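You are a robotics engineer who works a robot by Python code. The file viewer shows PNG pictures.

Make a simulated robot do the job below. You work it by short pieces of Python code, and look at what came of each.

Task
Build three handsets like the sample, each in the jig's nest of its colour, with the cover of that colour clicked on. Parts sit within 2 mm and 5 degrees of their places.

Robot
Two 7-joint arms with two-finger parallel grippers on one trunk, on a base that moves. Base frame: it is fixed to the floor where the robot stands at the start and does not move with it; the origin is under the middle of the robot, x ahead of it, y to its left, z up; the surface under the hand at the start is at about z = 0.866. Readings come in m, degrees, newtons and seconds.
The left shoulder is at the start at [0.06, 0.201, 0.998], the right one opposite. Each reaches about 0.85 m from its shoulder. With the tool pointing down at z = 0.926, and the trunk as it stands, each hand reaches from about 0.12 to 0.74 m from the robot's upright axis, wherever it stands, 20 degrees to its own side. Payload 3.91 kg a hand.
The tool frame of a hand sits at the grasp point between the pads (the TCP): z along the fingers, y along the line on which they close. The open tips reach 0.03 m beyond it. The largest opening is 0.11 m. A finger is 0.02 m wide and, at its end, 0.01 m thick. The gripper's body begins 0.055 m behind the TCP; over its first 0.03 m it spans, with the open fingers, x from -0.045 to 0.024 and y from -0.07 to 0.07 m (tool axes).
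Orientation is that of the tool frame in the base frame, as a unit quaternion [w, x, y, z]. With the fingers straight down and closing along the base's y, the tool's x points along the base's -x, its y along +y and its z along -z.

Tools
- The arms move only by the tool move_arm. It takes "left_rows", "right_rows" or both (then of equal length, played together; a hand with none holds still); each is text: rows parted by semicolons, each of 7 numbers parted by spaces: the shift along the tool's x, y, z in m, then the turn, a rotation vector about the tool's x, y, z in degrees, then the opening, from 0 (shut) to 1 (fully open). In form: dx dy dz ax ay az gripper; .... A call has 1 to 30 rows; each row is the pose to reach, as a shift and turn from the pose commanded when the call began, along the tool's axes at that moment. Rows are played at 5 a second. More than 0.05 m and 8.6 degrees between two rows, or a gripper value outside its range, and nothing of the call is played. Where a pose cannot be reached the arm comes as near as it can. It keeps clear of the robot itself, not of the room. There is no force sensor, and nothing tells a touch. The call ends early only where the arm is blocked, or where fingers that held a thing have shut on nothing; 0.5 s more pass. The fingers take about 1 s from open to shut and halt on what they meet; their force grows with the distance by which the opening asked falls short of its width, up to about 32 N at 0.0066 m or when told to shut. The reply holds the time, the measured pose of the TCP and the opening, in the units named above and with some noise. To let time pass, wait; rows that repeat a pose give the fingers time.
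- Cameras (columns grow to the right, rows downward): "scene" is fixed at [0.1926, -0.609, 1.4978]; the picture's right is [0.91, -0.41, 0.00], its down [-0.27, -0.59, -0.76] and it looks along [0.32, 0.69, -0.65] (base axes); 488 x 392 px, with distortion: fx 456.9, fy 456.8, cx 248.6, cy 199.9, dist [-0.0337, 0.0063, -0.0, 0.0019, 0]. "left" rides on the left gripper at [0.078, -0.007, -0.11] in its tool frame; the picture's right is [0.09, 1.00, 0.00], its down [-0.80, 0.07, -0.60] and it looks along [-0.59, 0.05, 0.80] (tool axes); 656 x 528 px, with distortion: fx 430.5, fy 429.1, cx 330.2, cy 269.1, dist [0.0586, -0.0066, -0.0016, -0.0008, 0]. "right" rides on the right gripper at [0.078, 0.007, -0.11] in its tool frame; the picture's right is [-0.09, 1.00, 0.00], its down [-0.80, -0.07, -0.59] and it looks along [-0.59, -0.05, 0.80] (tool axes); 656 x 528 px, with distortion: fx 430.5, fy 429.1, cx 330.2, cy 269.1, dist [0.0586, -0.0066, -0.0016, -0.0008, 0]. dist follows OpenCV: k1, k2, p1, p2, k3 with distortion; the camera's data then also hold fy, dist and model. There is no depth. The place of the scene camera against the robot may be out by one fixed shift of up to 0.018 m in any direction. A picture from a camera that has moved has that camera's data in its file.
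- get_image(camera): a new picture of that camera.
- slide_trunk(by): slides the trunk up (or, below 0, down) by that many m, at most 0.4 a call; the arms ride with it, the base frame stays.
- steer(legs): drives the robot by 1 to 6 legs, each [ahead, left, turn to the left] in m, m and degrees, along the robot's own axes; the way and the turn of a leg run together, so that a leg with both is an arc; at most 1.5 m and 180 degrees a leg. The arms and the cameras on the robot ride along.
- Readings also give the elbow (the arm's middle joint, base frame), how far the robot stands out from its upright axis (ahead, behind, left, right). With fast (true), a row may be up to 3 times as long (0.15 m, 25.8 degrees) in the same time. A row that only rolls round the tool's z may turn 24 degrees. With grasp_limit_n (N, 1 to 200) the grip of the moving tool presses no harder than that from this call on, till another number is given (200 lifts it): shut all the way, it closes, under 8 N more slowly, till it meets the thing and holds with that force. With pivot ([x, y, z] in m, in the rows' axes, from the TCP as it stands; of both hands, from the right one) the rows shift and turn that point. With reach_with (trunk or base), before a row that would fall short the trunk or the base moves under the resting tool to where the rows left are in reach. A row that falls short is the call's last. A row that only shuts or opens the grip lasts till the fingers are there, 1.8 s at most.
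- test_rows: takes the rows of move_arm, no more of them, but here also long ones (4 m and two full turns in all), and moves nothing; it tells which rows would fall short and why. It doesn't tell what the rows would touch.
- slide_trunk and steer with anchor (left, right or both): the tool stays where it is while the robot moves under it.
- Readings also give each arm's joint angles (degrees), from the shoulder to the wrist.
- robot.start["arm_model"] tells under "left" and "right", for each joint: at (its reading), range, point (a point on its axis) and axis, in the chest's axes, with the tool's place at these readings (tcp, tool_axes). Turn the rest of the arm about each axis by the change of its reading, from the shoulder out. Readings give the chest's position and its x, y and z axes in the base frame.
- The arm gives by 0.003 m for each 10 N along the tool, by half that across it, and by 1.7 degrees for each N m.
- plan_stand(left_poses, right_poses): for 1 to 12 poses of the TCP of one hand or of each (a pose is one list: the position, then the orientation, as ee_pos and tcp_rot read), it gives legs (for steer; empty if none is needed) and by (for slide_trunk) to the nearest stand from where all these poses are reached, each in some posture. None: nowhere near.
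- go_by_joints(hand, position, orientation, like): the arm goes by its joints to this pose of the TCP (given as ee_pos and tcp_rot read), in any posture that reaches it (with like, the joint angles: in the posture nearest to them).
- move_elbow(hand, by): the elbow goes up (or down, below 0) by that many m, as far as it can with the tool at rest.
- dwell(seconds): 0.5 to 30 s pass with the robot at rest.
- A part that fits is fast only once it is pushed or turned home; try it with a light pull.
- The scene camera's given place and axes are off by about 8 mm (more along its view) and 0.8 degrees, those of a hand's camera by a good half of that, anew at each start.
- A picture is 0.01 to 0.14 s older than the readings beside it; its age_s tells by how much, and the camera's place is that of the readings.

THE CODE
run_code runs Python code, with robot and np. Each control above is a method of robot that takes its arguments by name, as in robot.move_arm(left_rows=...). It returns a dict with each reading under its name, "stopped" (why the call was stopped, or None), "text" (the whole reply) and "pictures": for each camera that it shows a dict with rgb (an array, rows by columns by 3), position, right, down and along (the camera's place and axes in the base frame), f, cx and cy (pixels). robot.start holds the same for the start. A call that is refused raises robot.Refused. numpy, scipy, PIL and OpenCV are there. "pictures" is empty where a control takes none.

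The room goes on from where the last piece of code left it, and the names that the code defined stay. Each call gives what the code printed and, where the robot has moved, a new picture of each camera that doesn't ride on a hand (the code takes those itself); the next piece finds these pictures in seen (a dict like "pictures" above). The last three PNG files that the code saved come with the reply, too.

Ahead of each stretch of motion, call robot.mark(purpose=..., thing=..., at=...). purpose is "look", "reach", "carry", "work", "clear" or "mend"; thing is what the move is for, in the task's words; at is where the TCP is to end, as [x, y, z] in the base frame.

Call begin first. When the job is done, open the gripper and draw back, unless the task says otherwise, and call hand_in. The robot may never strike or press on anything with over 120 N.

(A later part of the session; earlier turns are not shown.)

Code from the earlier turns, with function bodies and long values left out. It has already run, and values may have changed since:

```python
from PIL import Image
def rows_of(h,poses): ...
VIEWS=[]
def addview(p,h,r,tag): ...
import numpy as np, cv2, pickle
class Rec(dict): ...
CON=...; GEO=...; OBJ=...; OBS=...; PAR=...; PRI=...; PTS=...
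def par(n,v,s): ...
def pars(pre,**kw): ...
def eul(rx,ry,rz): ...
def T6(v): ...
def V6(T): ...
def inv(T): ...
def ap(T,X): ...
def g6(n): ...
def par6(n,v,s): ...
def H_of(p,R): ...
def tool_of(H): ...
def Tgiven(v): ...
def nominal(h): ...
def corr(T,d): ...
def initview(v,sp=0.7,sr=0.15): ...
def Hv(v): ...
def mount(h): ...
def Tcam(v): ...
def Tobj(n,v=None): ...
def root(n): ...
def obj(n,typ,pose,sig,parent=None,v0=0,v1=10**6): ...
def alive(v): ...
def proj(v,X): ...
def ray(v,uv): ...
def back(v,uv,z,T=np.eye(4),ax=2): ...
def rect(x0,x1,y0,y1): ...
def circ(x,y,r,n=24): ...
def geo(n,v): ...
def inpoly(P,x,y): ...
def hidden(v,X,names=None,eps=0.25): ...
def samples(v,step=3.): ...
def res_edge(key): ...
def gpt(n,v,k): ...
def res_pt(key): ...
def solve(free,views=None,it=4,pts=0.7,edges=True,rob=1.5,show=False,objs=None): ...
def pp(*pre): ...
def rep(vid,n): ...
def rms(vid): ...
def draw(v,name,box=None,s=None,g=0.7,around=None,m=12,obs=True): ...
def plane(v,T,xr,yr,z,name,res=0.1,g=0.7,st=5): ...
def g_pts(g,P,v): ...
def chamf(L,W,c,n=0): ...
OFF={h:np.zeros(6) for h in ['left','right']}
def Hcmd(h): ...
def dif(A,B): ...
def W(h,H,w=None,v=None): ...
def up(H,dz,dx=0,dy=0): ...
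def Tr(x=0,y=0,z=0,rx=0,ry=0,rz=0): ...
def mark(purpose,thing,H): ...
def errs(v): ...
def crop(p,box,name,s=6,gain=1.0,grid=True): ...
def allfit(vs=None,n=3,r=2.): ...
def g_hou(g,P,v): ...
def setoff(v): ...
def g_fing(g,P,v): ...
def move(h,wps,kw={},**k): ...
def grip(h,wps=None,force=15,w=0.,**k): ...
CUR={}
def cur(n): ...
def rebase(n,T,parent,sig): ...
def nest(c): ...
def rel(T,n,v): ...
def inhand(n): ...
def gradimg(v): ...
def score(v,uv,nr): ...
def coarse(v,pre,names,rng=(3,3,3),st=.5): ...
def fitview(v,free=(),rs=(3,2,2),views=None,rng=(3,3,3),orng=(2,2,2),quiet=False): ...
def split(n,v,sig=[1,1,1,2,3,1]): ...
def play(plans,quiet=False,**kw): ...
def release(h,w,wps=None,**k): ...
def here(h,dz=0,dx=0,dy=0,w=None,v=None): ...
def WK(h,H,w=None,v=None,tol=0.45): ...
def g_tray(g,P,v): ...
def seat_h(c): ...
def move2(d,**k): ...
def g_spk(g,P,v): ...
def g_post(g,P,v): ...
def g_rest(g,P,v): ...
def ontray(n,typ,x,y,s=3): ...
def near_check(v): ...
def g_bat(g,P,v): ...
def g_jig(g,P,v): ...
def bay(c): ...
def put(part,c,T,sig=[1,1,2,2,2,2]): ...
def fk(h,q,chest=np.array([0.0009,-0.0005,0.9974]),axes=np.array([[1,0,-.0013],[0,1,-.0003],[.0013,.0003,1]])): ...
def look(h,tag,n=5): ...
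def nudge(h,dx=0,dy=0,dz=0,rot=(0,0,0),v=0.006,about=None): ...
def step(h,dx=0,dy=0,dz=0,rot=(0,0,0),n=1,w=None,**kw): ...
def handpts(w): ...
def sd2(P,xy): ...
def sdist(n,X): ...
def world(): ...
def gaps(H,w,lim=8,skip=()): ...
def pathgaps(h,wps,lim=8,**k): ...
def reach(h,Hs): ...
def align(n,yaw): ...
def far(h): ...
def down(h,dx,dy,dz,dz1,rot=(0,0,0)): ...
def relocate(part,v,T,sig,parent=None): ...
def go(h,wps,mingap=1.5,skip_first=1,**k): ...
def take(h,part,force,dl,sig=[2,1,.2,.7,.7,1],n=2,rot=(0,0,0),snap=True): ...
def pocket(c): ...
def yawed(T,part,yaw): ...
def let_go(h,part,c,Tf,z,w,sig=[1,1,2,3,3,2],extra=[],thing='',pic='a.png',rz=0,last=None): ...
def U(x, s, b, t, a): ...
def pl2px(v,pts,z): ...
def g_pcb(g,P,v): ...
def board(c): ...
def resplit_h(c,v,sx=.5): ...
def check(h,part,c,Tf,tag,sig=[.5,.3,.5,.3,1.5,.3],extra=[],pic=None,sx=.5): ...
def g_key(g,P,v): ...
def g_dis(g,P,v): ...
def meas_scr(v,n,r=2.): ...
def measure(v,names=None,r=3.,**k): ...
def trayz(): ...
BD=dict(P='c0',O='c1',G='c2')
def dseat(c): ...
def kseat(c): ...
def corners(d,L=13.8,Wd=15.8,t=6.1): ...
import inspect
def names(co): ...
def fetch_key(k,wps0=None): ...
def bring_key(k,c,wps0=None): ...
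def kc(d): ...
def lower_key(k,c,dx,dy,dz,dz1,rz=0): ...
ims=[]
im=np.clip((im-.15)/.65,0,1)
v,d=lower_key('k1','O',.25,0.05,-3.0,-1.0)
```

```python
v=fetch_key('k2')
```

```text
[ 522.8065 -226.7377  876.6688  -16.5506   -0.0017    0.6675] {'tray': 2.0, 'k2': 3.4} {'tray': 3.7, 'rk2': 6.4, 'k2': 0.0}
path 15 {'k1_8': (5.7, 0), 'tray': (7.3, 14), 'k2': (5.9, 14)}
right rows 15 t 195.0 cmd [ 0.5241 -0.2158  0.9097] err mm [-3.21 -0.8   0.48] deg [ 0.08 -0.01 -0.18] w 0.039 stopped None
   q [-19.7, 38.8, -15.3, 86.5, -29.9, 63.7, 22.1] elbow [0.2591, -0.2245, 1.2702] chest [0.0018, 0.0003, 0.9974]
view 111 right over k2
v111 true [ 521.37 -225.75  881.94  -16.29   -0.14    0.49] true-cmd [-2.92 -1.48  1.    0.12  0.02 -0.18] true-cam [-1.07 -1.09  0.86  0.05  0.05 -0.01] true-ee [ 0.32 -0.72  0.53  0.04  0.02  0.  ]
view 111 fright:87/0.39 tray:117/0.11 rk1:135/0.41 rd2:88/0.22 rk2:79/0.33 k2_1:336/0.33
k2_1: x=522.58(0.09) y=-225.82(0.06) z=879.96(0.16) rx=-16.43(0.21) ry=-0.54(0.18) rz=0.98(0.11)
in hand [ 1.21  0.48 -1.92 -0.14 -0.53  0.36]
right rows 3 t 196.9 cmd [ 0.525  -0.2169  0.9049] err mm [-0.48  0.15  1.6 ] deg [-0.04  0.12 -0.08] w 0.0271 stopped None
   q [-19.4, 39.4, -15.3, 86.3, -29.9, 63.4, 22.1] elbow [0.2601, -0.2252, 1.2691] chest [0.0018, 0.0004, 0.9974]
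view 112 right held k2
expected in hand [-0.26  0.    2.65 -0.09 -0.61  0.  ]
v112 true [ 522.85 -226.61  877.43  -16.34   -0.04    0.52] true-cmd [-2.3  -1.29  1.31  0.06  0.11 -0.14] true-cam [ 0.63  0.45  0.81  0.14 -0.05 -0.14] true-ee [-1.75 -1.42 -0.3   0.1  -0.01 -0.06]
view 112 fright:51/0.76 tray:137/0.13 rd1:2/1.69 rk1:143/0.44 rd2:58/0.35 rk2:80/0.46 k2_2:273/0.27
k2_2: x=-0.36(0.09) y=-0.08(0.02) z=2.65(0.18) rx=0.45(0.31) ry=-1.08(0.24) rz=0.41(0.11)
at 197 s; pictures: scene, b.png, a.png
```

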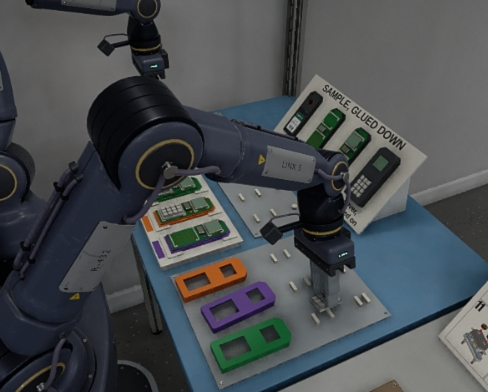

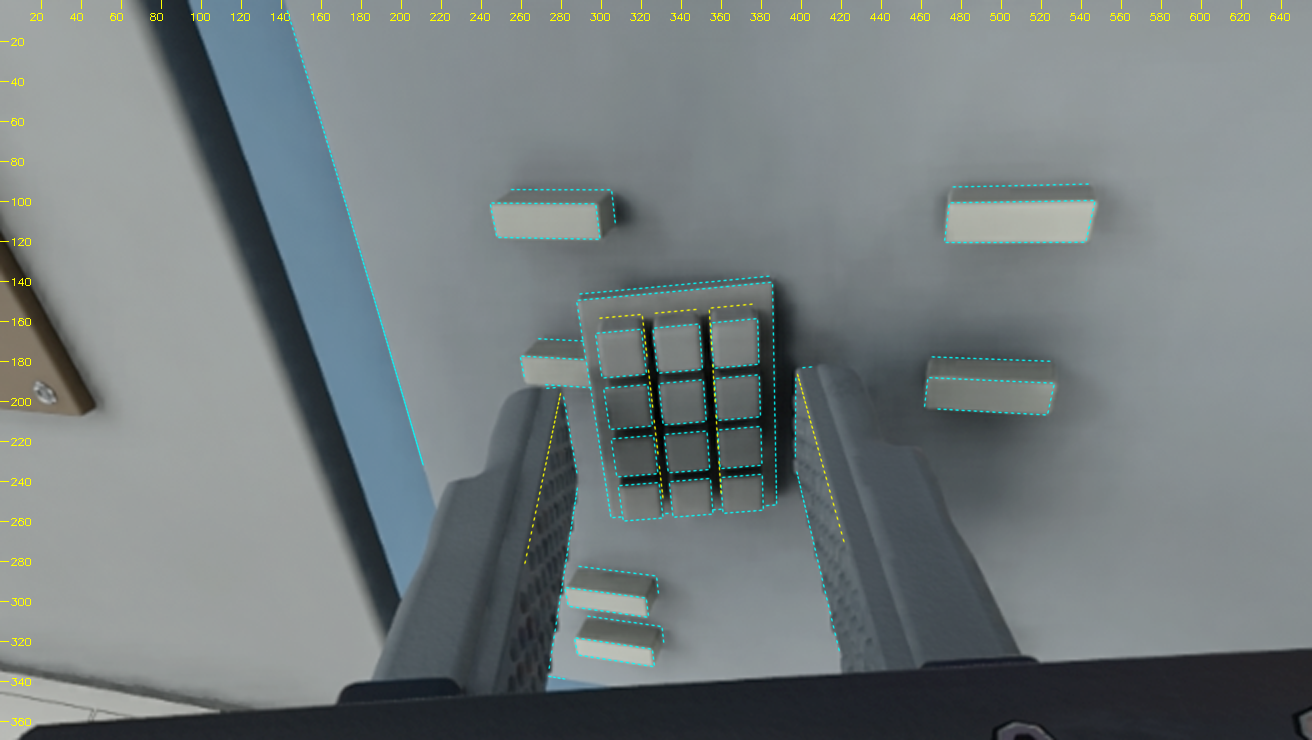

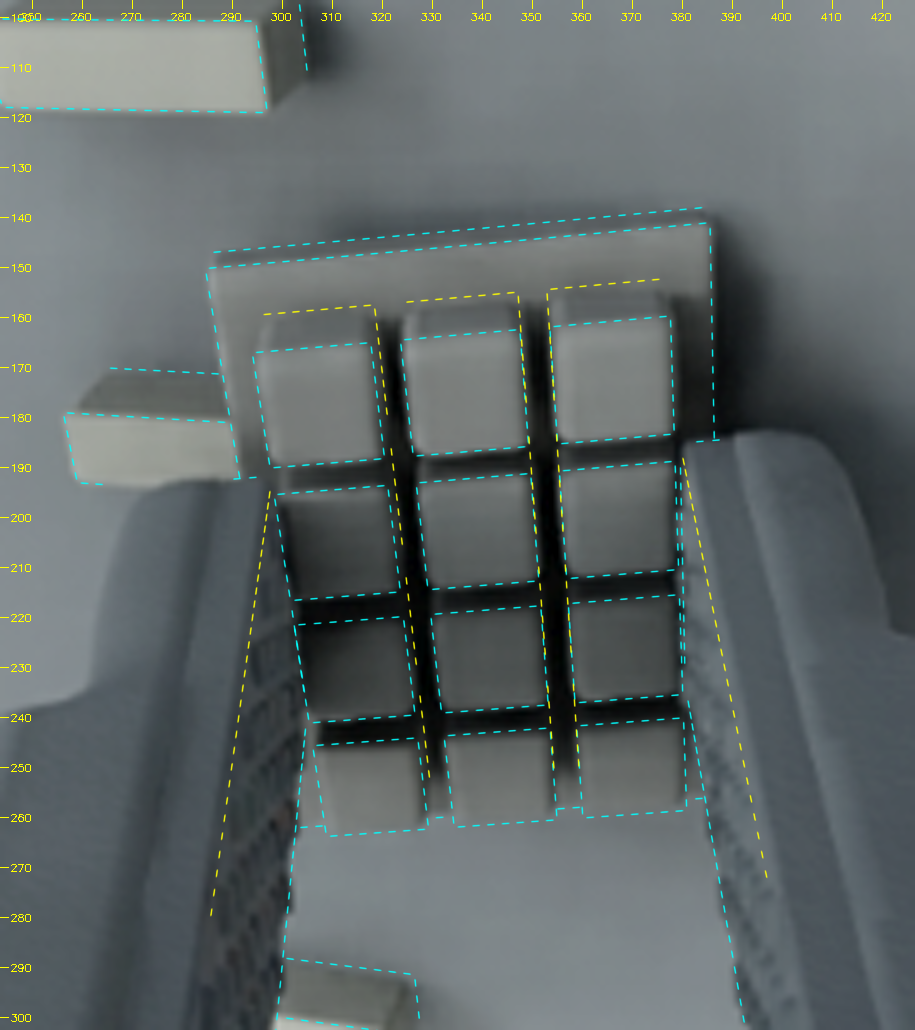

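```python
def bring_key(k,c,wps0=None):
    OFF['right']=np.array([-1.7,-1.0,0,-.05,.05,-.2])
    Ht=kseat(c)@Tr(-.2,0,15,.3,-.7,0)@inv(inhand(k)); print(V6(Ht),gaps(Ht,27),gaps(up(Ht,-4.7),36))
    wps=(wps0 or [here('right',40)])+[W('right',up(Ht,24)),W('right',Ht)]
    mark('carry','keypad',Ht); go('right',wps,skip_first=2)
    v,d=check('right',k,c,kseat,k+' over '+c,sig=[.5,.3,.4,.4,2,.3],extra=[BD[c]],sx=.3,pic='a.png'); C=kc(d); draw(v,'b.png',obs=False); return v,d,C
v,d,C=bring_key('k2','P',[here('right',45,0,6)])
n=split('k1',v,[1,1,1,2,2,1]); measure(v,[n]); solve([n]); measure(v,[n],r=2); solve([n]); print('k1 seen from the side',np.round(rel(kseat('O'),'k1',v),2))
```

```text
[350.0499  10.5564 896.2797  -0.0827   0.3995  -0.6387] {} {'c0_9': 6.0}
path 14 {}
right rows 14 t 200.2 cmd [0.3519 0.0116 0.9263] err mm [-1.33  1.03  0.32] deg [-0.08  0.22 -0.02] w 0.0271 stopped None
   q [-43.0, 31.4, -3.5, 107.6, -16.1, 55.5, 51.1] elbow [0.189, -0.1872, 1.3098] chest [0.0013, 0.0007, 0.9974]
view 113 right k2 over P
v113 true [349.79  11.54 896.31  -0.35   0.56  -0.52] true-cmd [-1.96 -0.01  0.03 -0.31  0.21 -0.08] true-cam [-0.78 -1.14  0.61 -0.28  0.04 -0.25] true-ee [-0.51 -1.   -0.29 -0.23 -0.01 -0.06]
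view 113 fright:35/0.52 jig:114/0.38 tray:14/1.43 hG_20:27/0.44 k1_8:369/0.39 hO_23:274/0.43 c1_16:156/0.35 k2_3:271/0.25 hP_18:145/0.37 c0_10:120/0.32 d0_6:44/0.68 d2_6:41/1.08
k2_3: x=-0.44(0.09) y=-0.04(0.02) z=2.79(0.17) rx=0.33(0.23) ry=-0.72(0.21) rz=0.46(0.10)
hP_18: x=0.41(0.05) y=-79.54(0.12) z=8.13(0.03) rx=-0.00(0.05) ry=0.01(0.05) rz=-0.28(0.13)
c0_10: x=1.16(0.06) y=-79.44(0.05) z=10.18(0.05) rx=0.06(0.05) ry=0.04(0.05) rz=-0.19(0.07)
113 hP_18 top0:2/-0.18 top4:2/-0.03 top5:41/-0.10 topb5:32/-0.12 fl0:7/-0.41 fl4:19/-0.82 fl6:42/0.14
==> part in target frame [-0.51  0.83 15.14 -0.07 -0.15  0.2 ]  tips over housing 14.42
bottom centre [-0.4837  0.8157  4.5421] corner heights FL FR NL NR [4.58 4.62 4.46 4.5 ]
k1 seen from the side [ 0.02  0.07 10.48  0.01 -0.15 -0.49]
at 200 s; pictures: scene, a.png, b.png
```

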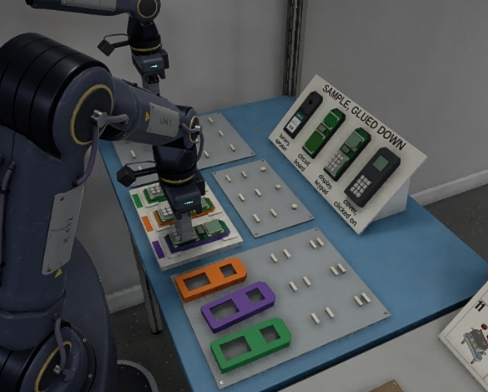

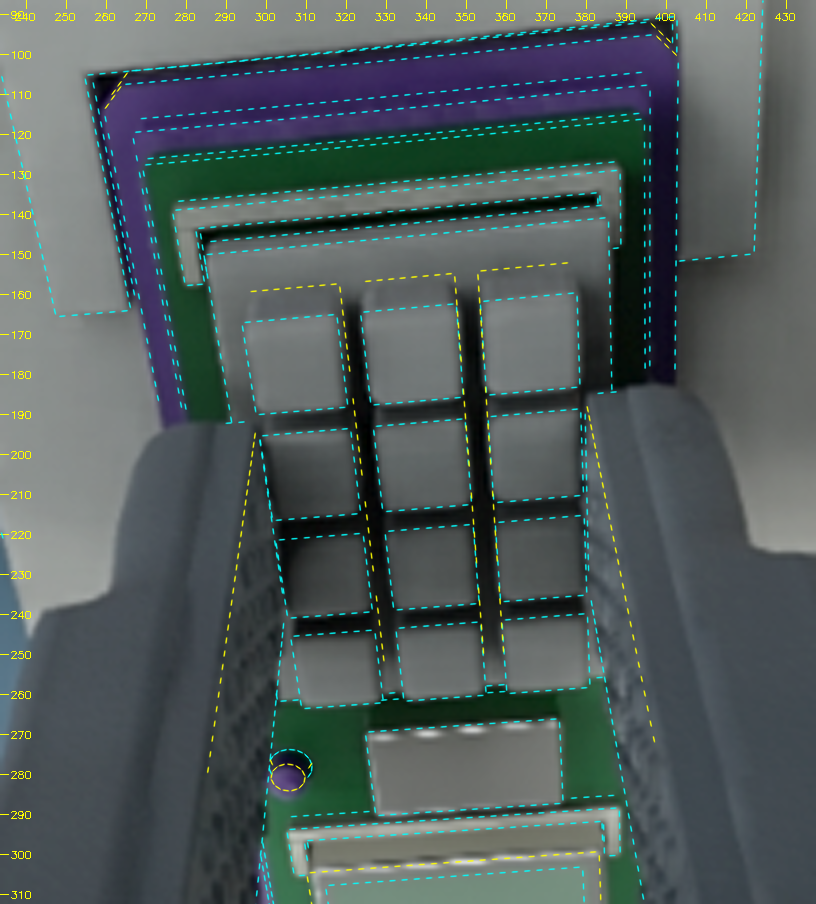

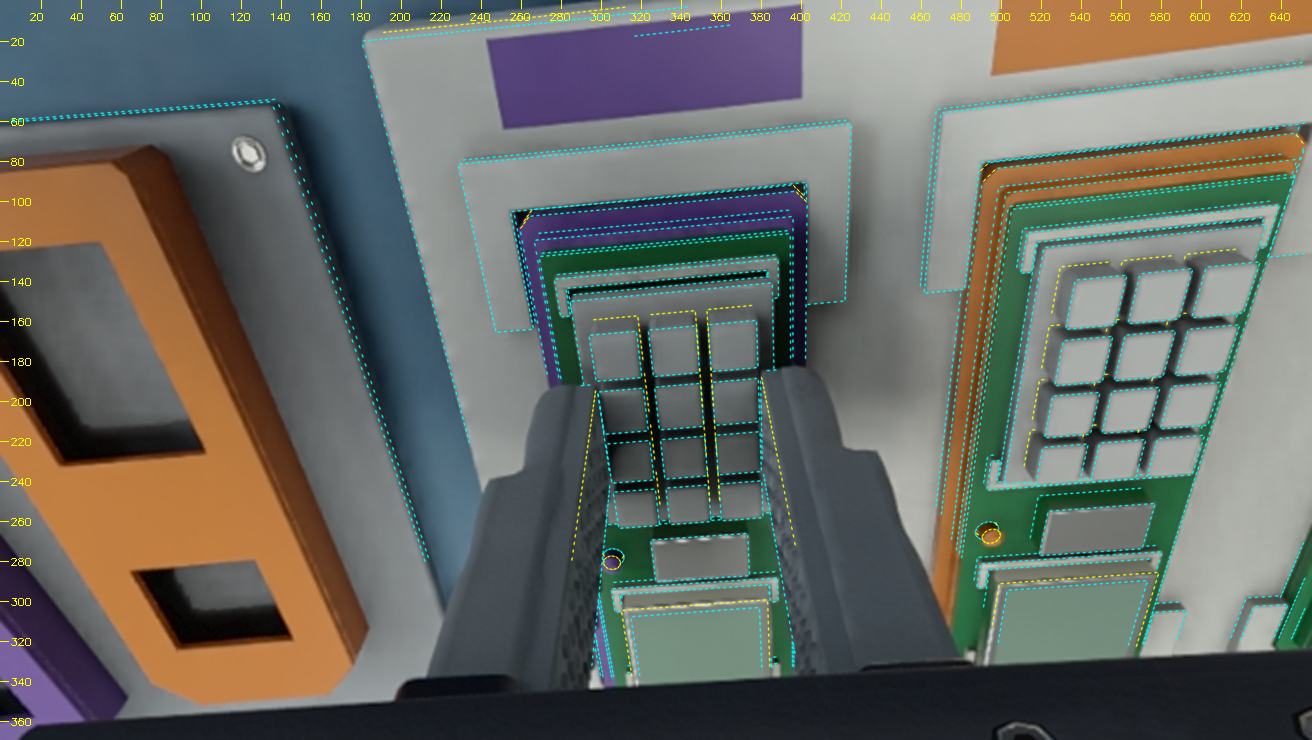

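```python
_rep=rep
def rep(vid,n):
    if OBJ[n]['type']!='key': _rep(vid,n)
v,d=lower_key('k2','P',.05,-.7,-3.8,-1.0,rz=-.15)
```

```text
right rows 2 t 200.8 cmd [0.352  0.0109 0.9225] err mm [-1.18 -0.97  1.32] deg [-0.08  0.11  0.36] w 0.0271 stopped None
   q [-42.9, 31.4, -3.6, 108.1, -16.2, 55.0, 51.0] elbow [0.1866, -0.1897, 1.3082] chest [0.0013, 0.0008, 0.9974]
view 114 right k2 lower
v114 true [349.41  10.04 894.23  -0.28   0.53  -0.49] true-cmd [-2.39 -0.81  1.75 -0.25  0.18  0.1 ] true-cam [-1.62  0.22  0.78 -0.21  0.18 -0.19] true-ee [-1.15  0.2   0.42 -0.17  0.07 -0.26]
view 114 fright:40/0.48 jig:112/0.53 tray:15/1.61 hG_20:8/0.27 hO_23:273/0.34 c1_16:164/0.27 k1_9:366/0.24 k2_4:267/0.33 hP_19:142/0.32 c0_11:96/0.26 d0_6:47/0.67 d2_6:38/0.77
k2_4: x=-0.53(0.07) y=-0.01(0.02) z=2.94(0.14) rx=0.35(0.23) ry=-0.52(0.19) rz=0.51(0.10)
hP_19: x=0.43(0.05) y=-79.62(0.11) z=8.13(0.03) rx=0.00(0.05) ry=0.01(0.05) rz=-0.29(0.12)
c0_11: x=1.25(0.07) y=-79.56(0.06) z=10.19(0.05) rx=0.06(0.05) ry=0.05(0.05) rz=-0.22(0.07)
114 hP_19 top0:1/-1.33 top4:2/0.12 top5:41/-0.07 topb5:31/0.01 fl0:7/-0.41 fl4:17/-0.96 fl6:43/0.09
==> part in target frame [-1.07 -0.54 13.2   0.02  0.    0.31]  tips over housing 12.34
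bottom centre [-1.0719 -0.5409  2.5958] corner heights FL FR NL NR [2.6  2.59 2.6  2.59]
at 201 s; pictures: scene, a.png
```

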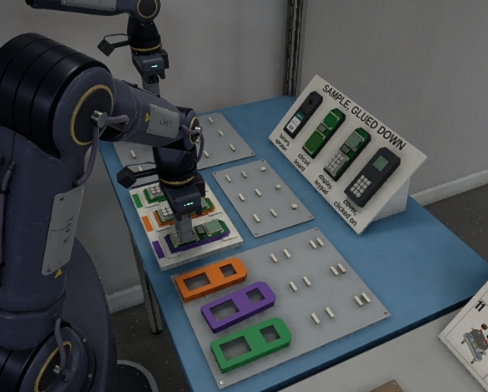

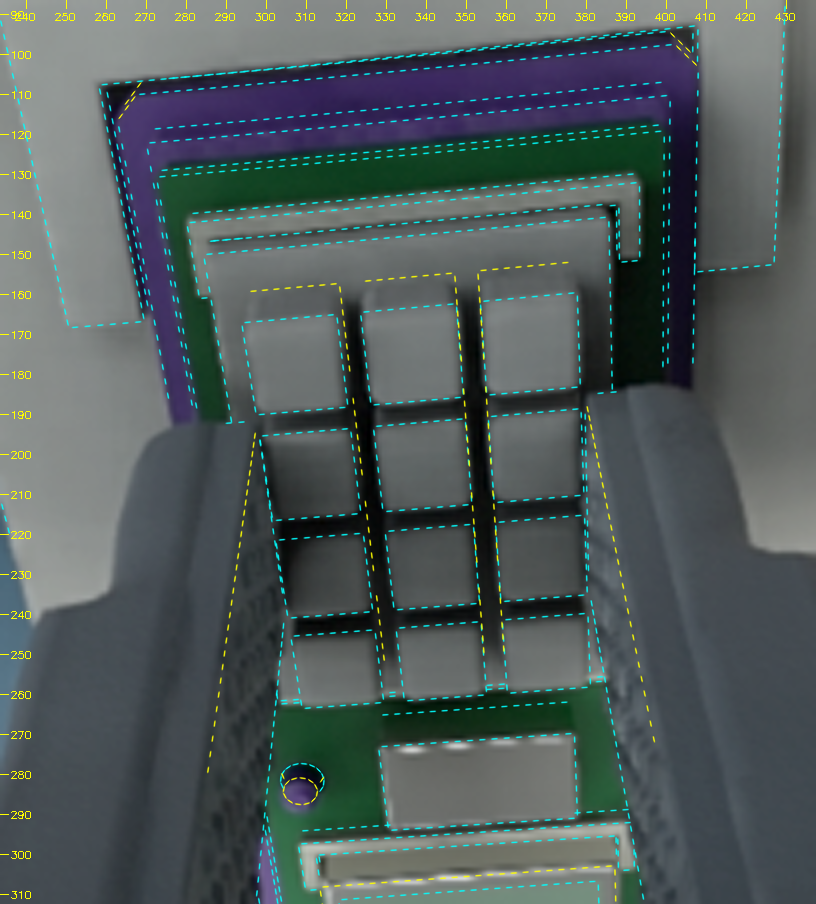

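```python
v,d=lower_key('k2','P',.6,.45,-.6,1.3,rz=-.1)
```

```text
right rows 2 t 201.6 cmd [0.3526 0.0113 0.9219] err mm [-2.78 -0.12  0.22] deg [-0.2   0.22 -0.23] w 0.0271 stopped None
   q [-42.9, 31.8, -3.8, 107.9, -16.2, 54.8, 51.4] elbow [0.1873, -0.1855, 1.3069] chest [0.0012, 0.0008, 0.9974]
view 115 right k2 lower
v115 true [350.13  11.09 892.36  -0.35   0.51  -0.93] true-cmd [-2.27 -0.22  0.48 -0.32  0.17 -0.24] true-cam [-1.35  0.55 -0.3  -0.14  0.1  -0.2 ] true-ee [ 0.63  0.    0.26 -0.12 -0.06 -0.01]
view 115 fright:35/0.72 jig:107/0.41 tray:20/1.69 hG_20:4/0.16 hO_23:273/0.40 c1_16:184/0.29 k1_9:390/0.19 k2_5:239/0.29 hP_20:150/0.24 c0_12:92/0.29 d0_6:48/0.76 d2_6:37/1.17
k2_5: x=-0.49(0.07) y=-0.04(0.02) z=2.90(0.14) rx=0.36(0.23) ry=-0.71(0.20) rz=0.47(0.10)
hP_20: x=0.45(0.05) y=-79.56(0.10) z=8.13(0.03) rx=-0.00(0.05) ry=0.01(0.05) rz=-0.29(0.11)
c0_12: x=1.18(0.08) y=-79.36(0.06) z=10.19(0.05) rx=0.05(0.05) ry=0.05(0.05) rz=-0.14(0.07)
115 hP_20 top0:2/-0.55 top4:2/-0.11 top5:42/-0.10 topb5:36/-0.06 fl0:7/-0.51 fl4:18/-0.26 fl6:43/0.09
==> part in target frame [-0.25  0.33 11.29 -0.04 -0.21 -0.24]  tips over housing 10.47
bottom centre [-0.2114  0.3184  0.6937] corner heights FL FR NL NR [0.77 0.79 0.6  0.62]
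right rows 1 t 202.3 cmd [0.3526 0.0113 0.9219] err mm [-1.28 -0.22 -0.68] deg [-0.2   0.22 -0.23] w 0.0362 stopped None
   q [-42.9, 31.9, -3.8, 107.9, -16.2, 54.8, 51.4] elbow [0.193, -0.183, 1.3092] chest [0.0013, 0.0007, 0.9973]
view 116 right released k2
v116 true [350.65  10.77 891.65  -0.35   0.61  -0.92] true-cmd [-1.74 -0.53 -0.23 -0.32  0.27 -0.23] true-cam [-0.13  0.43  0.39 -0.1   0.12 -0.22] true-ee [-0.34 -0.21  0.45 -0.12  0.04 -0.  ]
view 116 fright:66/0.59 jig:127/0.40 tray:20/1.65 hG_20:2/0.23 hO_23:249/0.33 c1_16:170/0.30 k1_9:383/0.21 k2_6:297/0.31 hP_21:157/0.25 c0_13:110/0.30 d0_6:33/0.95 d2_6:38/0.73
==> released part in target frame [-0.22  0.27 10.97  0.23 -0.82 -0.14]
bottom centre [-0.0705  0.3086  0.3664] corner heights FL FR NL NR [ 0.76  0.62  0.11 -0.03]
RELEASED
at 202 s; pictures: scene, a.png
```

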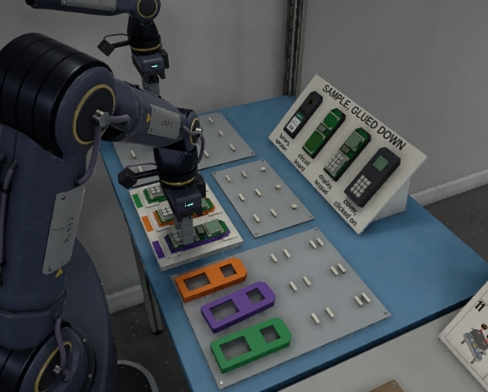

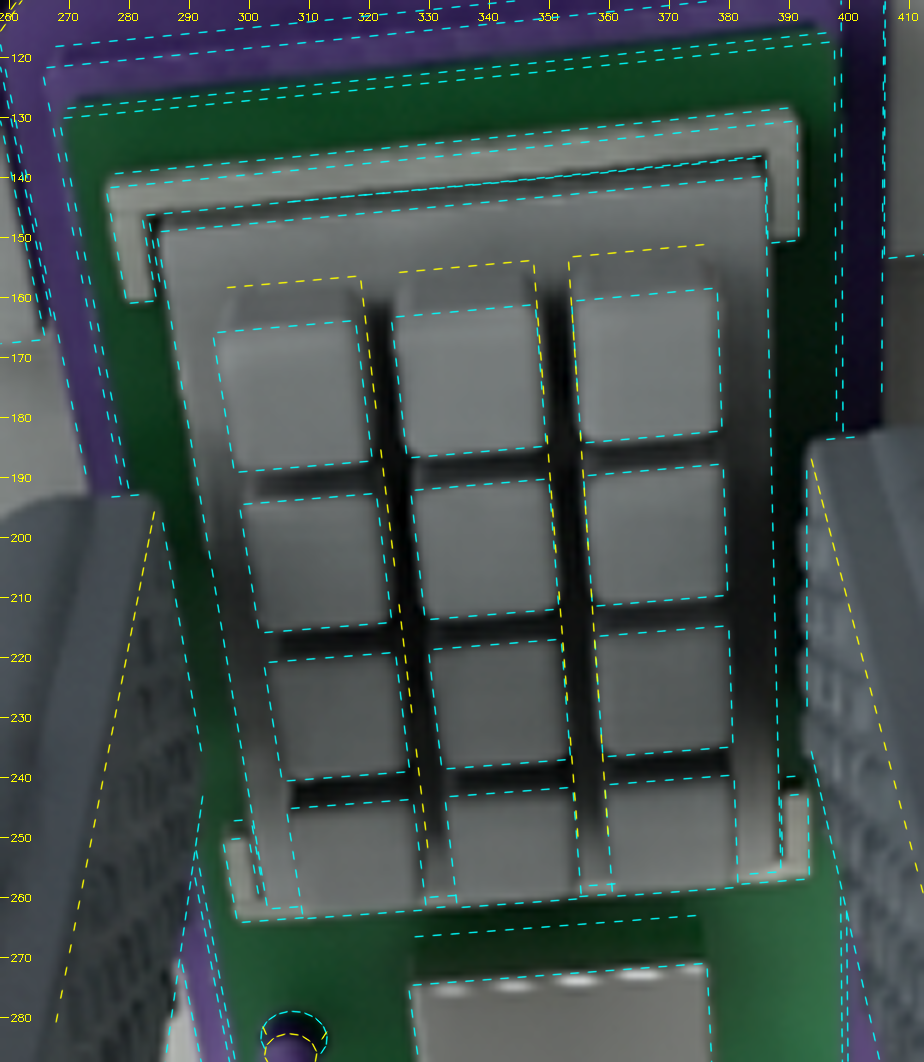

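```python
cen={'O':(365,-100,880),'P':(383,-175,880),'G':(372,-252,880)}
for q in VIEWS:
    o=[]
    for c,p in cen.items():
        X=np.array(p)+np.array([[a,b,0] for a in(-60,-30,0,30,60) for b in(-24,24)]); Xc=ap(inv(Tcam(q)),X); uv=proj(q,X)
        ok=(Xc[:,2]>20)&(np.abs(Xc[:,0]/Xc[:,2])<.9)&(np.abs(Xc[:,1]/Xc[:,2])<.75)&(uv[:,0]>0)&(uv[:,0]<q['rgb'].shape[1])&(uv[:,1]>0)&(uv[:,1]<(350 if q['hand']!='scene' else 392))
        if ok.sum()>=2: o.append('%s:%d@%d'%(c,ok.sum(),Xc[ok,2].mean()))
    if o: print(q['id'],q['hand'],q['tag'],o,np.round(V6(Hv(q))[[0,1,2,5]]) if q['hand']!='scene' else '')
pp('hou','jig','jig')
draw(VIEWS[116],'a.png',box=(0,30,260,370),obs=False); draw(VIEWS[2],'b.png',obs=False); draw(VIEWS[18],'c.png',obs=False)
```

```text
0 scene start ['O:10@814', 'P:10@768', 'G:10@711'] 
2 right start ['O:8@383', 'P:10@389', 'G:9@391'] [ 368.  -81. 1154.   -0.]
17 left over nest P ['O:4@154'] [379.  10. 884.   0.]
18 right right park ['P:2@249', 'G:2@247'] [ 469. -228. 1021.    0.]
19 left in nest P ['O:4@149'] [379.  11. 877.  -0.]
20 left released hP ['O:4@147'] [380.  12. 875.  -0.]
24 left over bay P ['O:4@168'] [358.  11. 885.   0.]
25 left in bay P ['O:4@166'] [357.  10. 883.   0.]
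26 left released b2 ['O:4@167'] [358.  10. 883.   0.]
34 right right check ['P:2@249', 'G:2@247'] [ 469. -227. 1021.    0.]
43 scene scene check ['O:10@814', 'P:10@768', 'G:10@711'] 
55 left over s2 ['P:2@297', 'G:2@365'] [593.  27. 877. -75.]
56 left held s2 ['G:2@359'] [595.  22. 875. -75.]
57 left over pocket P ['O:2@148'] [415.  11. 887.   6.]
58 left in pocket P ['O:2@146'] [416.  11. 885.   6.]
59 left released s2 ['O:2@146'] [416.  11. 885.   6.]
62 left over pins P ['O:3@161'] [387.  11. 888.   0.]
63 left on pins P ['O:3@160'] [386.  10. 885.  -0.]
64 left on pins P ['O:3@158'] [387.  11. 884.  -0.]
65 left released c0 ['O:3@158'] [387.  11. 884.  -0.]
113 right k2 over P ['O:7@185'] [350.  12. 896.  -1.]
114 right k2 lower ['O:7@183'] [349.  10. 894.  -0.]
115 right k2 lower ['O:6@176'] [350.  11. 892.  -1.]
116 right released k2 ['O:6@176'] [351.  11. 892.  -1.]
hou: L=59.03(0.02) W=22.14(0.01) c=7.94(0.02) fx=2.96(0.02) fy=2.82(0.01) fc=8.83(0.03) hb=3.90(0.01) H=8.12(0.02) x0=-54.53(0.02) x1=10.64(0.01) b=18.61(0.01) bc=7.08(0.02) bd=5.74(0.02) sx=34.03(0.02) sr=9.56(0.01) sd=5.70(0.03) px1=52.12(0.04) py1=12.07(0.03) px2=8.10(0.03) py2=-16.95(0.03) ph=4.00(2.00) pr=1.84(0.02)
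jig: x=378.00(0.07) y=90.02(0.06) z=873.77(0.09) rx=-0.00(0.01) ry=-0.04(0.01) rz=-0.07(0.01)
jig: x=378.00(0.07) y=90.02(0.06) z=873.77(0.09) rx=-0.00(0.01) ry=-0.04(0.01) rz=-0.07(0.01)
at 202 s; pictures: a.png, b.png, c.png
```

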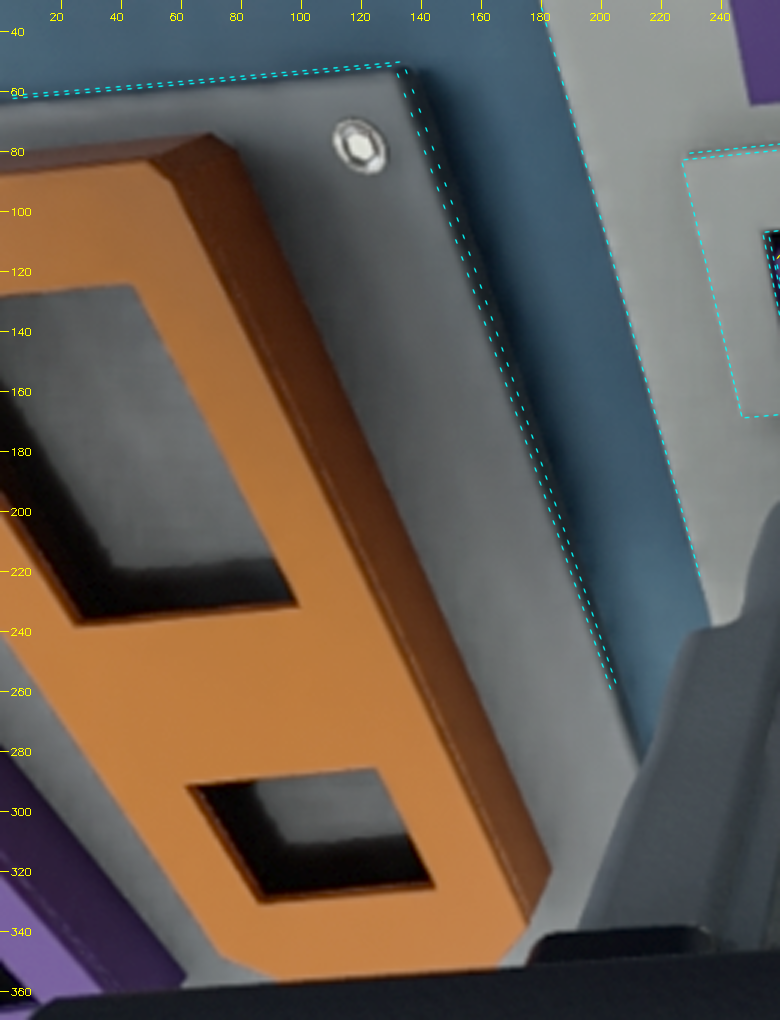

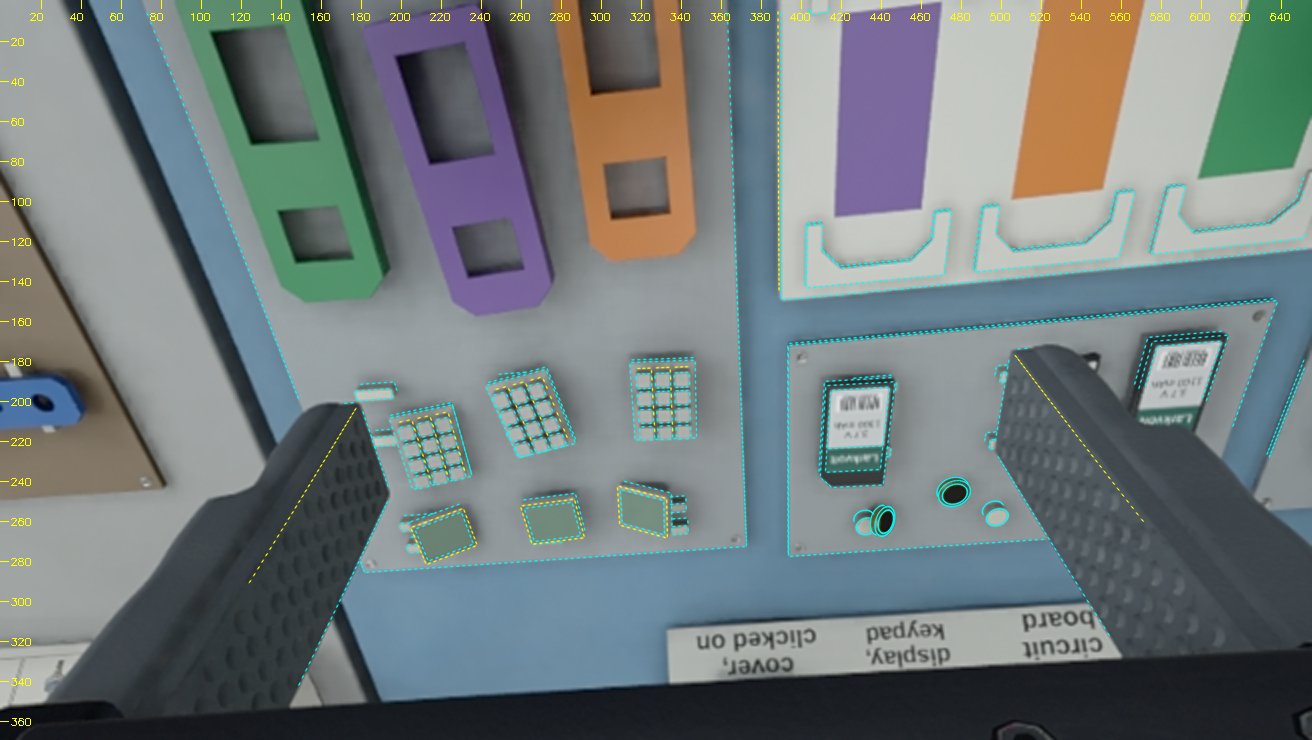

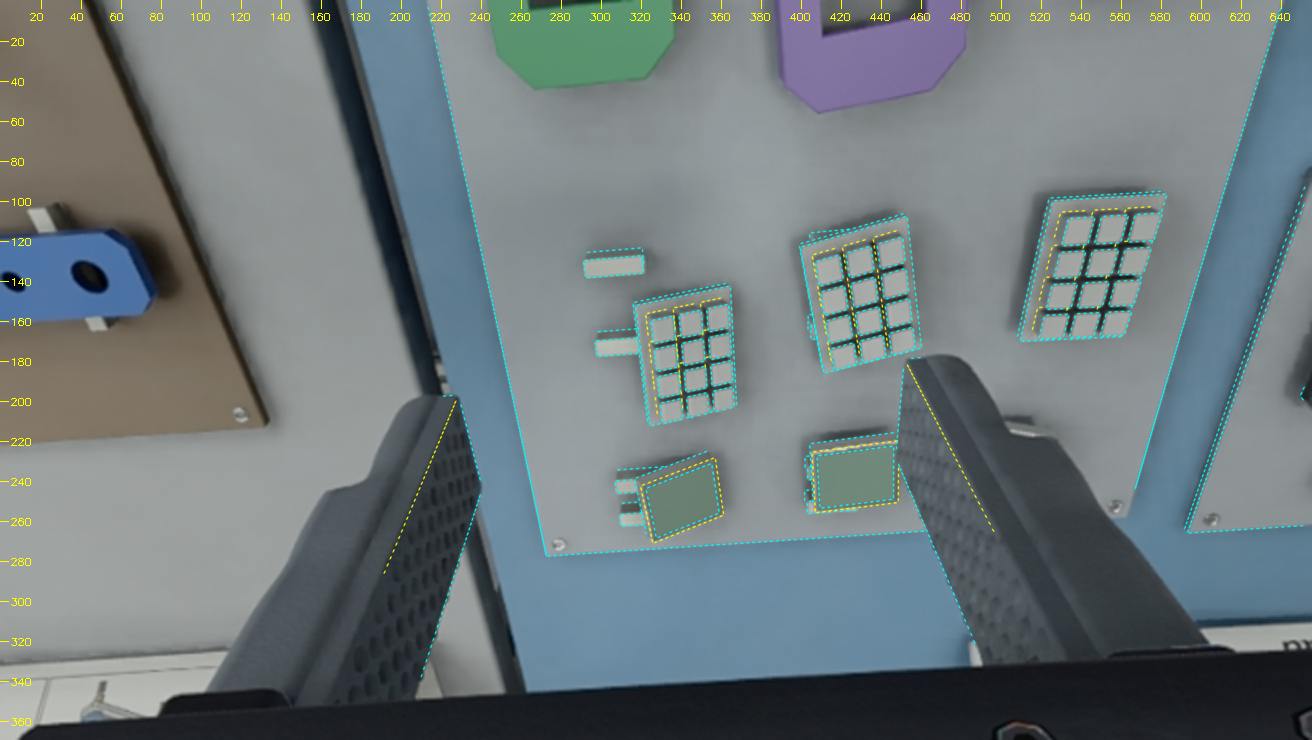

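```python
def g_cov(g,P,v):
    B=chamf(P('L'),P('W'),P('c'),P('n')); Kw=rect(P('k0'),P('k1'),-P('kb'),P('kb')); Dw=rect(P('d0'),P('d1'),-P('db'),P('db')); t=P('t'); H=P('H')
    I=chamf(P('L')-2.5,P('W')-2.4,P('c')-1)
    g.poly('top',B,0,[.8]*5+[0,.8,0]); g.poly('bot',B,-H,[.7]*5+[0,.7,0]); g.poly('kw',Kw,0); g.poly('dw',Dw,0); g.poly('kb',Kw,-t,.3); g.poly('db',Dw,-t,.3)
    g.prism(B,-t,0,[Kw,Dw]); g.prism(B,-H,-t,[I])
GEO['cov']=g_cov
pars('cov',L=(62,.7),W=(25,.3),c=(8.8,1),n=(2.5,1),k0=(-50,2),k1=(-8.5,2),kb=(15,2),d0=(18,2),d1=(43.5,2),db=(14.5,2),t=(2,.5),H=(14,3))
tz=trayz(380,-170) if len(inspect.signature(trayz).parameters)==2 else None
pp('tray')
for c,p in{'O':(365,-100,879,0,0,0),'P':(383,-175,879,0,0,5),'G':(372,-252,879,0,0,0)}.items(): obj('cv'+c,'cov',np.array(p,float),[20,20,5,.3,.3,10]); CUR['cv'+c]='cv'+c
PTS[(2,'cvO')]=dict(dw0=(302,81),dw3=(333,77),dw2=(335,105),dw1=(304.5,109),kw1=(296,47),kw2=(330,43))
PTS[(2,'cvP')]=dict(dw0=(226,112.5),dw3=(256,108),dw2=(262,134),dw1=(233,139),kw0=(198,27),kw3=(232,20),kw2=(247.5,76),kw1=(214.5,81.5))
PTS[(2,'cvG')]=dict(dw0=(138.5,104),dw3=(169,102),dw2=(177.5,129),dw1=(148,131.5),kw0=(105,15),kw3=(141,11),kw2=(160,69),kw1=(126,71.5))
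PTS[(116,'cvO')]=dict(kw3=(44.5,124.5),kw2=(99.5,231.5),kw1=(25,239),dw0=(62,291),dw3=(125.5,285.5),dw2=(145,325.5),dw1=(86.5,330.5),top6=(50,82.5),top5=(58,89),bot6=(70.5,74),bot5=(78.5,80),top4=(176,338),bot4=(184,319))
CON['covz']=lambda:np.array([PAR['cvP.z']-PAR['cvO.z'],PAR['cvG.z']-PAR['cvO.z']])/.2
CV=['cvO','cvP','cvG']
solve(CV+['cov'],edges=False,objs=CV,it=8); pp('cov',*CV)
for k in list(PTS):
    if k[1] in CV: print(k,np.round(res_pt(k),1)); del PTS[k]
ids=[2,17,18,24,57,62,97,103,113,116]
for r in(3,2,2):
    for i in ids: measure(VIEWS[i],CV,r=r)
    solve(CV+['cov'],objs=CV)
pp('cov',*CV)
for i in ids:
    for n in CV:
        if (i,n) in OBS: rep(i,n)
draw(VIEWS[116],'a.png',box=(0,30,260,370),obs=False); draw(VIEWS[2],'b.png',box=(80,0,380,170),obs=False)
```

```text
tray: 
cov: L=61.65(0.40) W=25.09(0.18) c=9.33(0.77) n=1.88(0.13) k0=-49.66(0.43) k1=-7.90(0.43) kb=14.85(0.13) d0=19.06(0.44) d1=42.91(0.45) db=13.95(0.12) t=2.00(0.50) H=13.29(0.36)
cvO: x=363.73(0.43) y=-99.43(0.23) z=880.93(0.33) rx=-0.10(0.27) ry=0.11(0.24) rz=0.69(0.17)
cvP: x=384.07(0.46) y=-173.66(0.24) z=880.95(0.39) rx=-0.00(0.30) ry=-0.07(0.30) rz=4.50(0.34)
cvG: x=371.90(0.46) y=-248.63(0.28) z=880.94(0.39) rx=0.01(0.30) ry=-0.07(0.29) rz=0.31(0.34)
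(2, 'cvO') [-0.8 -0.  -0.4  0.6  0.2  0.8  0.5 -0.  -0.5 -0.4  0.5 -0.4]
(2, 'cvP') [-0.3  0.3 -0.9 -0.2  0.  -0.4  0.6 -0.7 -0.4  0.1  0.6  0.5  0.  -0.   0.4  0.2]
(2, 'cvG') [ 0.1  0.4  0.  -0.1 -0.  -0.5  0.2 -0.7 -0.1 -0.3  0.3  0.6 -0.3  0.  -0.2  0.4]
(116, 'cvO') [-0.5 -0.2  0.4  0.2  0.7 -0.6 -0.4  0.1 -0.3 -0.   0.6  0.2  0.   0.3 -0.4  0.6  0.5 -0.1 -0.1 -0.   0.  -0.6 -0.2  0.1 -0.1  0.2]
cov: L=61.94(0.03) W=24.98(0.03) c=8.73(0.05) n=2.50(1.00) k0=-50.14(0.04) k1=-7.97(0.05) kb=15.26(0.03) d0=19.06(0.03) d1=43.21(0.04) db=14.25(0.03) t=2.12(0.09) H=14.33(0.06)
cvO: x=364.17(0.03) y=-99.88(0.05) z=880.50(0.07) rx=-0.39(0.09) ry=0.27(0.07) rz=0.76(0.05)
cvP: x=384.17(0.04) y=-174.32(0.06) z=880.89(0.12) rx=0.33(0.19) ry=0.31(0.15) rz=4.47(0.08)
cvG: x=372.47(0.06) y=-249.63(0.08) z=880.33(0.18) rx=0.27(0.24) ry=0.13(0.23) rz=-0.15(0.11)
2 cvO top0:40/0.11 top1:4/0.26 top2:11/-0.01 top3:4/0.27 top4:38/0.24 kw2:12/0.18 dw2:7/0.12 dw3:9/-0.02
2 cvP top0:45/0.34 top1:4/0.27 top2:11/-0.33 top3:4/-0.38 top4:46/0.06 top6:4/-0.21 bot4:40/-0.13 kw2:16/0.07 kw3:10/0.60 dw2:7/-0.51 dw3:8/0.18
2 cvG top0:47/0.18 top1:5/0.24 top2:11/-0.03 top3:2/-0.40 top4:44/0.10 bot3:1/0.34 bot4:44/0.05 kw2:18/-0.12 kw3:11/-0.13 dw2:8/-0.02 dw3:9/-0.19
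17 cvO top2:26/0.14 top3:8/0.24 top4:95/0.11 bot4:88/-0.00 kw2:22/-0.20 dw1:20/0.13 dw2:18/0.15 dw3:15/0.04 db1:19/-0.09
18 cvP top0:2/0.79 top1:7/0.64 top2:19/0.65 top3:9/-0.10 top4:9/1.27 dw0:4/0.32
18 cvG top0:11/-0.22 top1:8/0.11 top2:19/-0.34 top3:8/0.02 top4:1/1.21 dw1:2/-0.01
24 cvO top4:97/-0.31 bot4:93/-0.43 kw1:13/-0.06 kw2:40/-0.85 dw0:5/1.42 dw1:22/0.62 dw2:15/-0.24 dw3:20/-0.52 kb1:2/-0.13 db0:8/1.46 db1:19/0.61
57 cvO top2:17/-0.03 top3:8/-0.60 top4:68/-0.59 bot3:7/-0.50 bot4:59/-0.57 dw1:10/-0.21 dw2:25/-0.70 dw3:4/0.43 db1:3/-0.43
62 cvO top2:26/0.00 top3:8/0.03 top4:91/0.04 bot4:84/-0.07 kw2:16/-0.36 dw1:19/-0.10 dw2:19/0.04 dw3:13/0.27 db1:17/-0.15
97 cvP top1:7/1.12 top2:33/-0.22 top3:14/-0.99 bot3:9/-0.06
103 cvP top1:6/-0.29 top2:38/0.61 top3:8/0.51
113 cvO top0:51/-0.28 top1:8/-0.32 top2:4/-0.18 top3:6/0.49 top4:86/0.80 top6:15/0.02 bot4:83/0.51 bot6:22/-0.15 kw0:17/0.09 kw1:1/0.28 kw2:36/0.49 kw3:15/-0.04 dw0:14/-0.39 dw1:18/-0.05 dw2:13/0.90 dw3:18/-0.12 kb0:19/-0.01 db0:13/-0.44 db1:13/-0.12
113 cvP top4:21/0.06 bot3:2/0.83 bot4:37/0.35 dw2:6/0.66 db1:1/-0.00
116 cvO top0:49/-0.17 top1:3/-0.11 top4:86/0.83 top6:13/0.11 bot4:81/0.54 bot6:20/-0.14 kw0:14/0.12 kw1:1/0.34 kw2:37/0.60 kw3:13/-0.06 dw0:14/-0.27 dw1:18/0.11 dw2:13/0.81 dw3:19/-0.21 kb0:16/-0.01 db0:13/-0.24 db1:13/0.01
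116 cvP top4:16/-0.25 bot4:37/0.06 dw2:2/0.34
at 202 s; pictures: a.png, b.png
```

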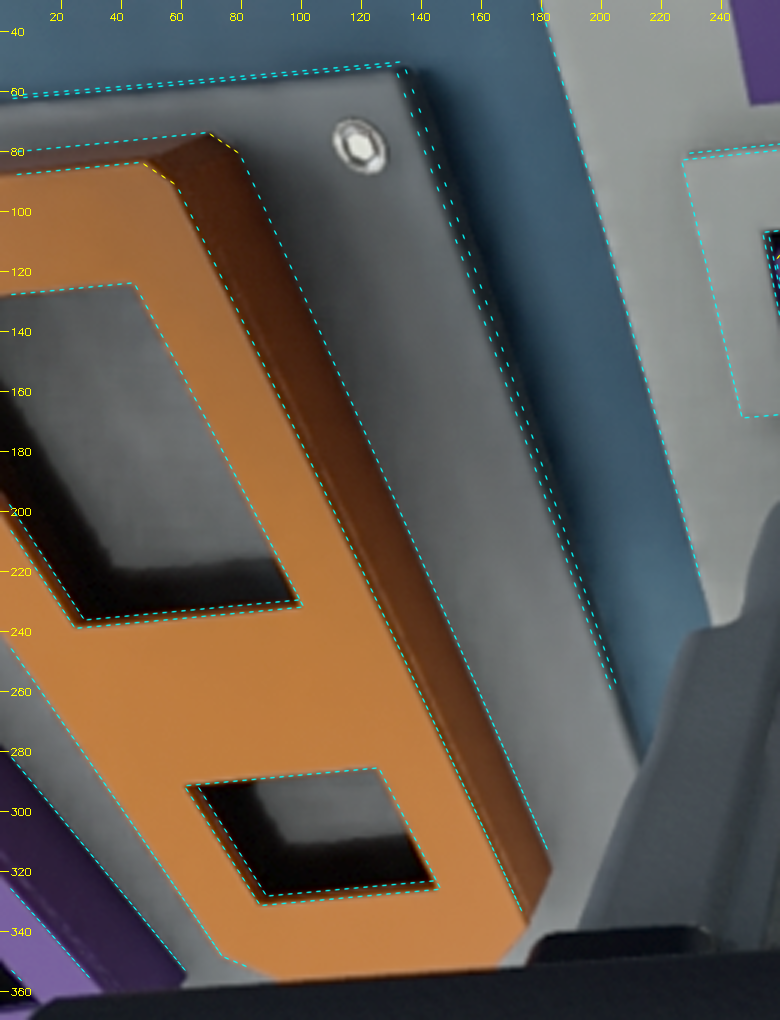

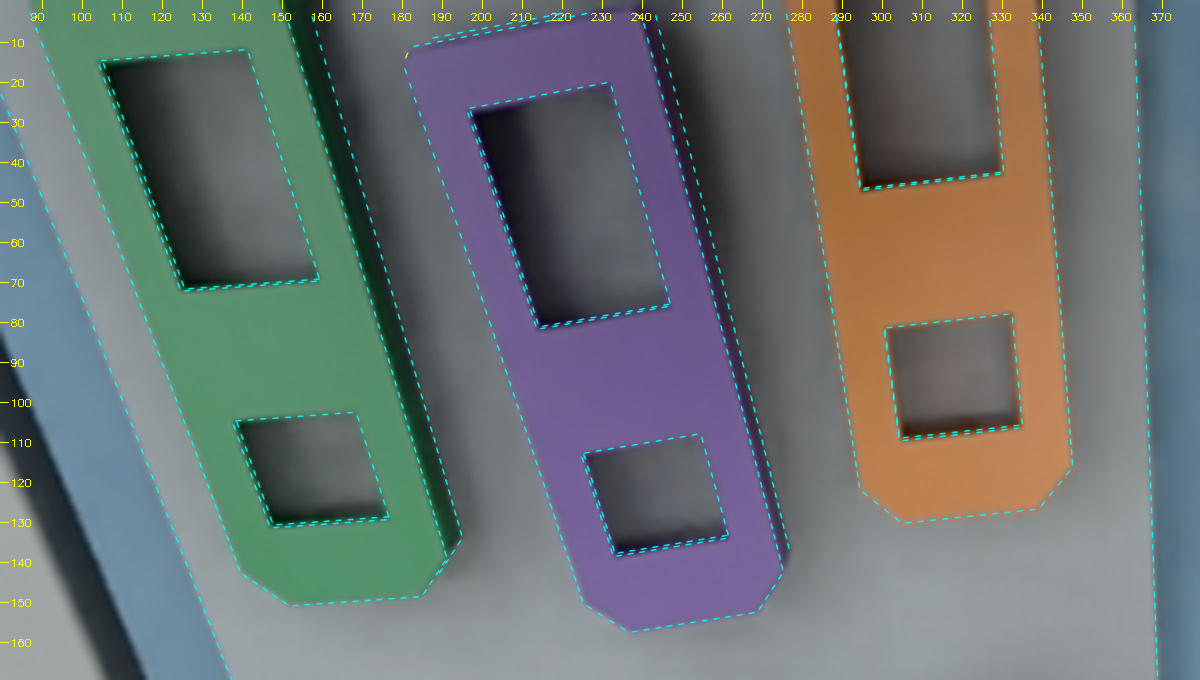

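```python
for n in CV:
    for k in('rx','ry'): PAR[n+'.'+k]=0.; PRI[n+'.'+k]=(0,.05)
def over_cover(c):
    k='cv'+c; OFF['right']=np.array([-2,-.9,.3,-.15,.15,-.1])
    Hg=Tobj(cur(k))@Tr(-3,0,-6); print(V6(Hg),gaps(Hg,61),gaps(Hg,50))
    wps=[here('right',28),W('right',Hg@Tr(0,0,42),61),W('right',Hg@Tr(0,0,8.5),61)]
    mark('reach',{'O':'orange','P':'purple','G':'green'}[c]+' cover',Hg); go('right',wps,v=.19)
    v=look('right','over '+k); n=cur(k); fitview(v,[n]); pp(n); rep(v['id'],n); t=V6(inv(Hv(v))@Tobj(n)); print('in hand',np.round(t,2)); draw(v,'b.png',obs=False); return v,t
v,t=over_cover('O'); print(trayz())
```

```text
[361.166  -99.9238 874.5045   0.      -0.       0.7564] {'cvO': 5.5} {'cvO': 0.0}
path 9 {'k2_6': (5.1, 0), 'cvO': (5.6, 8)}
right rows 9 t 204.7 cmd [ 0.3631 -0.0991  0.9127] err mm [-1.79 -0.5  -2.8 ] deg [-0.03 -0.08 -0.05] w 0.0619 stopped None
   q [-31.3, 21.9, -8.4, 117.8, -20.1, 50.1, 36.7] elbow [0.1664, -0.2491, 1.3158] chest [0.0013, 0.0004, 0.9974]
view 117 right over cvO
v117 true [ 360.72 -100.62  880.55   -0.04   -0.31    0.62] true-cmd [-2.44 -1.59 -2.16 -0.18 -0.16 -0.23] true-cam [ 0.28  0.18  0.8  -0.08 -0.12 -0.17] true-ee [-0.7  -1.08  0.65 -0.15 -0.08 -0.18]
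view 117 fright:90/0.24 jig:92/0.43 tray:47/0.32 k2_6:36/1.56 hP_21:257/0.41 c0_13:238/0.37 cvO:441/0.44 cvP:373/0.54 cvG:151/2.10 d2_6:28/0.78
cvO: x=364.24(0.02) y=-100.03(0.02) z=880.26(0.04) rx=-0.16(0.04) ry=0.12(0.03) rz=0.86(0.02)
117 cvO top0:96/0.08 top1:5/0.17 top3:5/0.41 top4:98/0.46 top6:54/0.49 bot6:49/-0.23 kw1:27/0.35 kw3:33/-0.12 dw1:20/0.02 dw3:22/-0.37 kb1:12/-0.46 db1:20/-0.02
in hand [ 3.52  0.55 -0.3  -0.12  0.43  0.23]
864.7090865129044
at 205 s; pictures: scene, b.png
```

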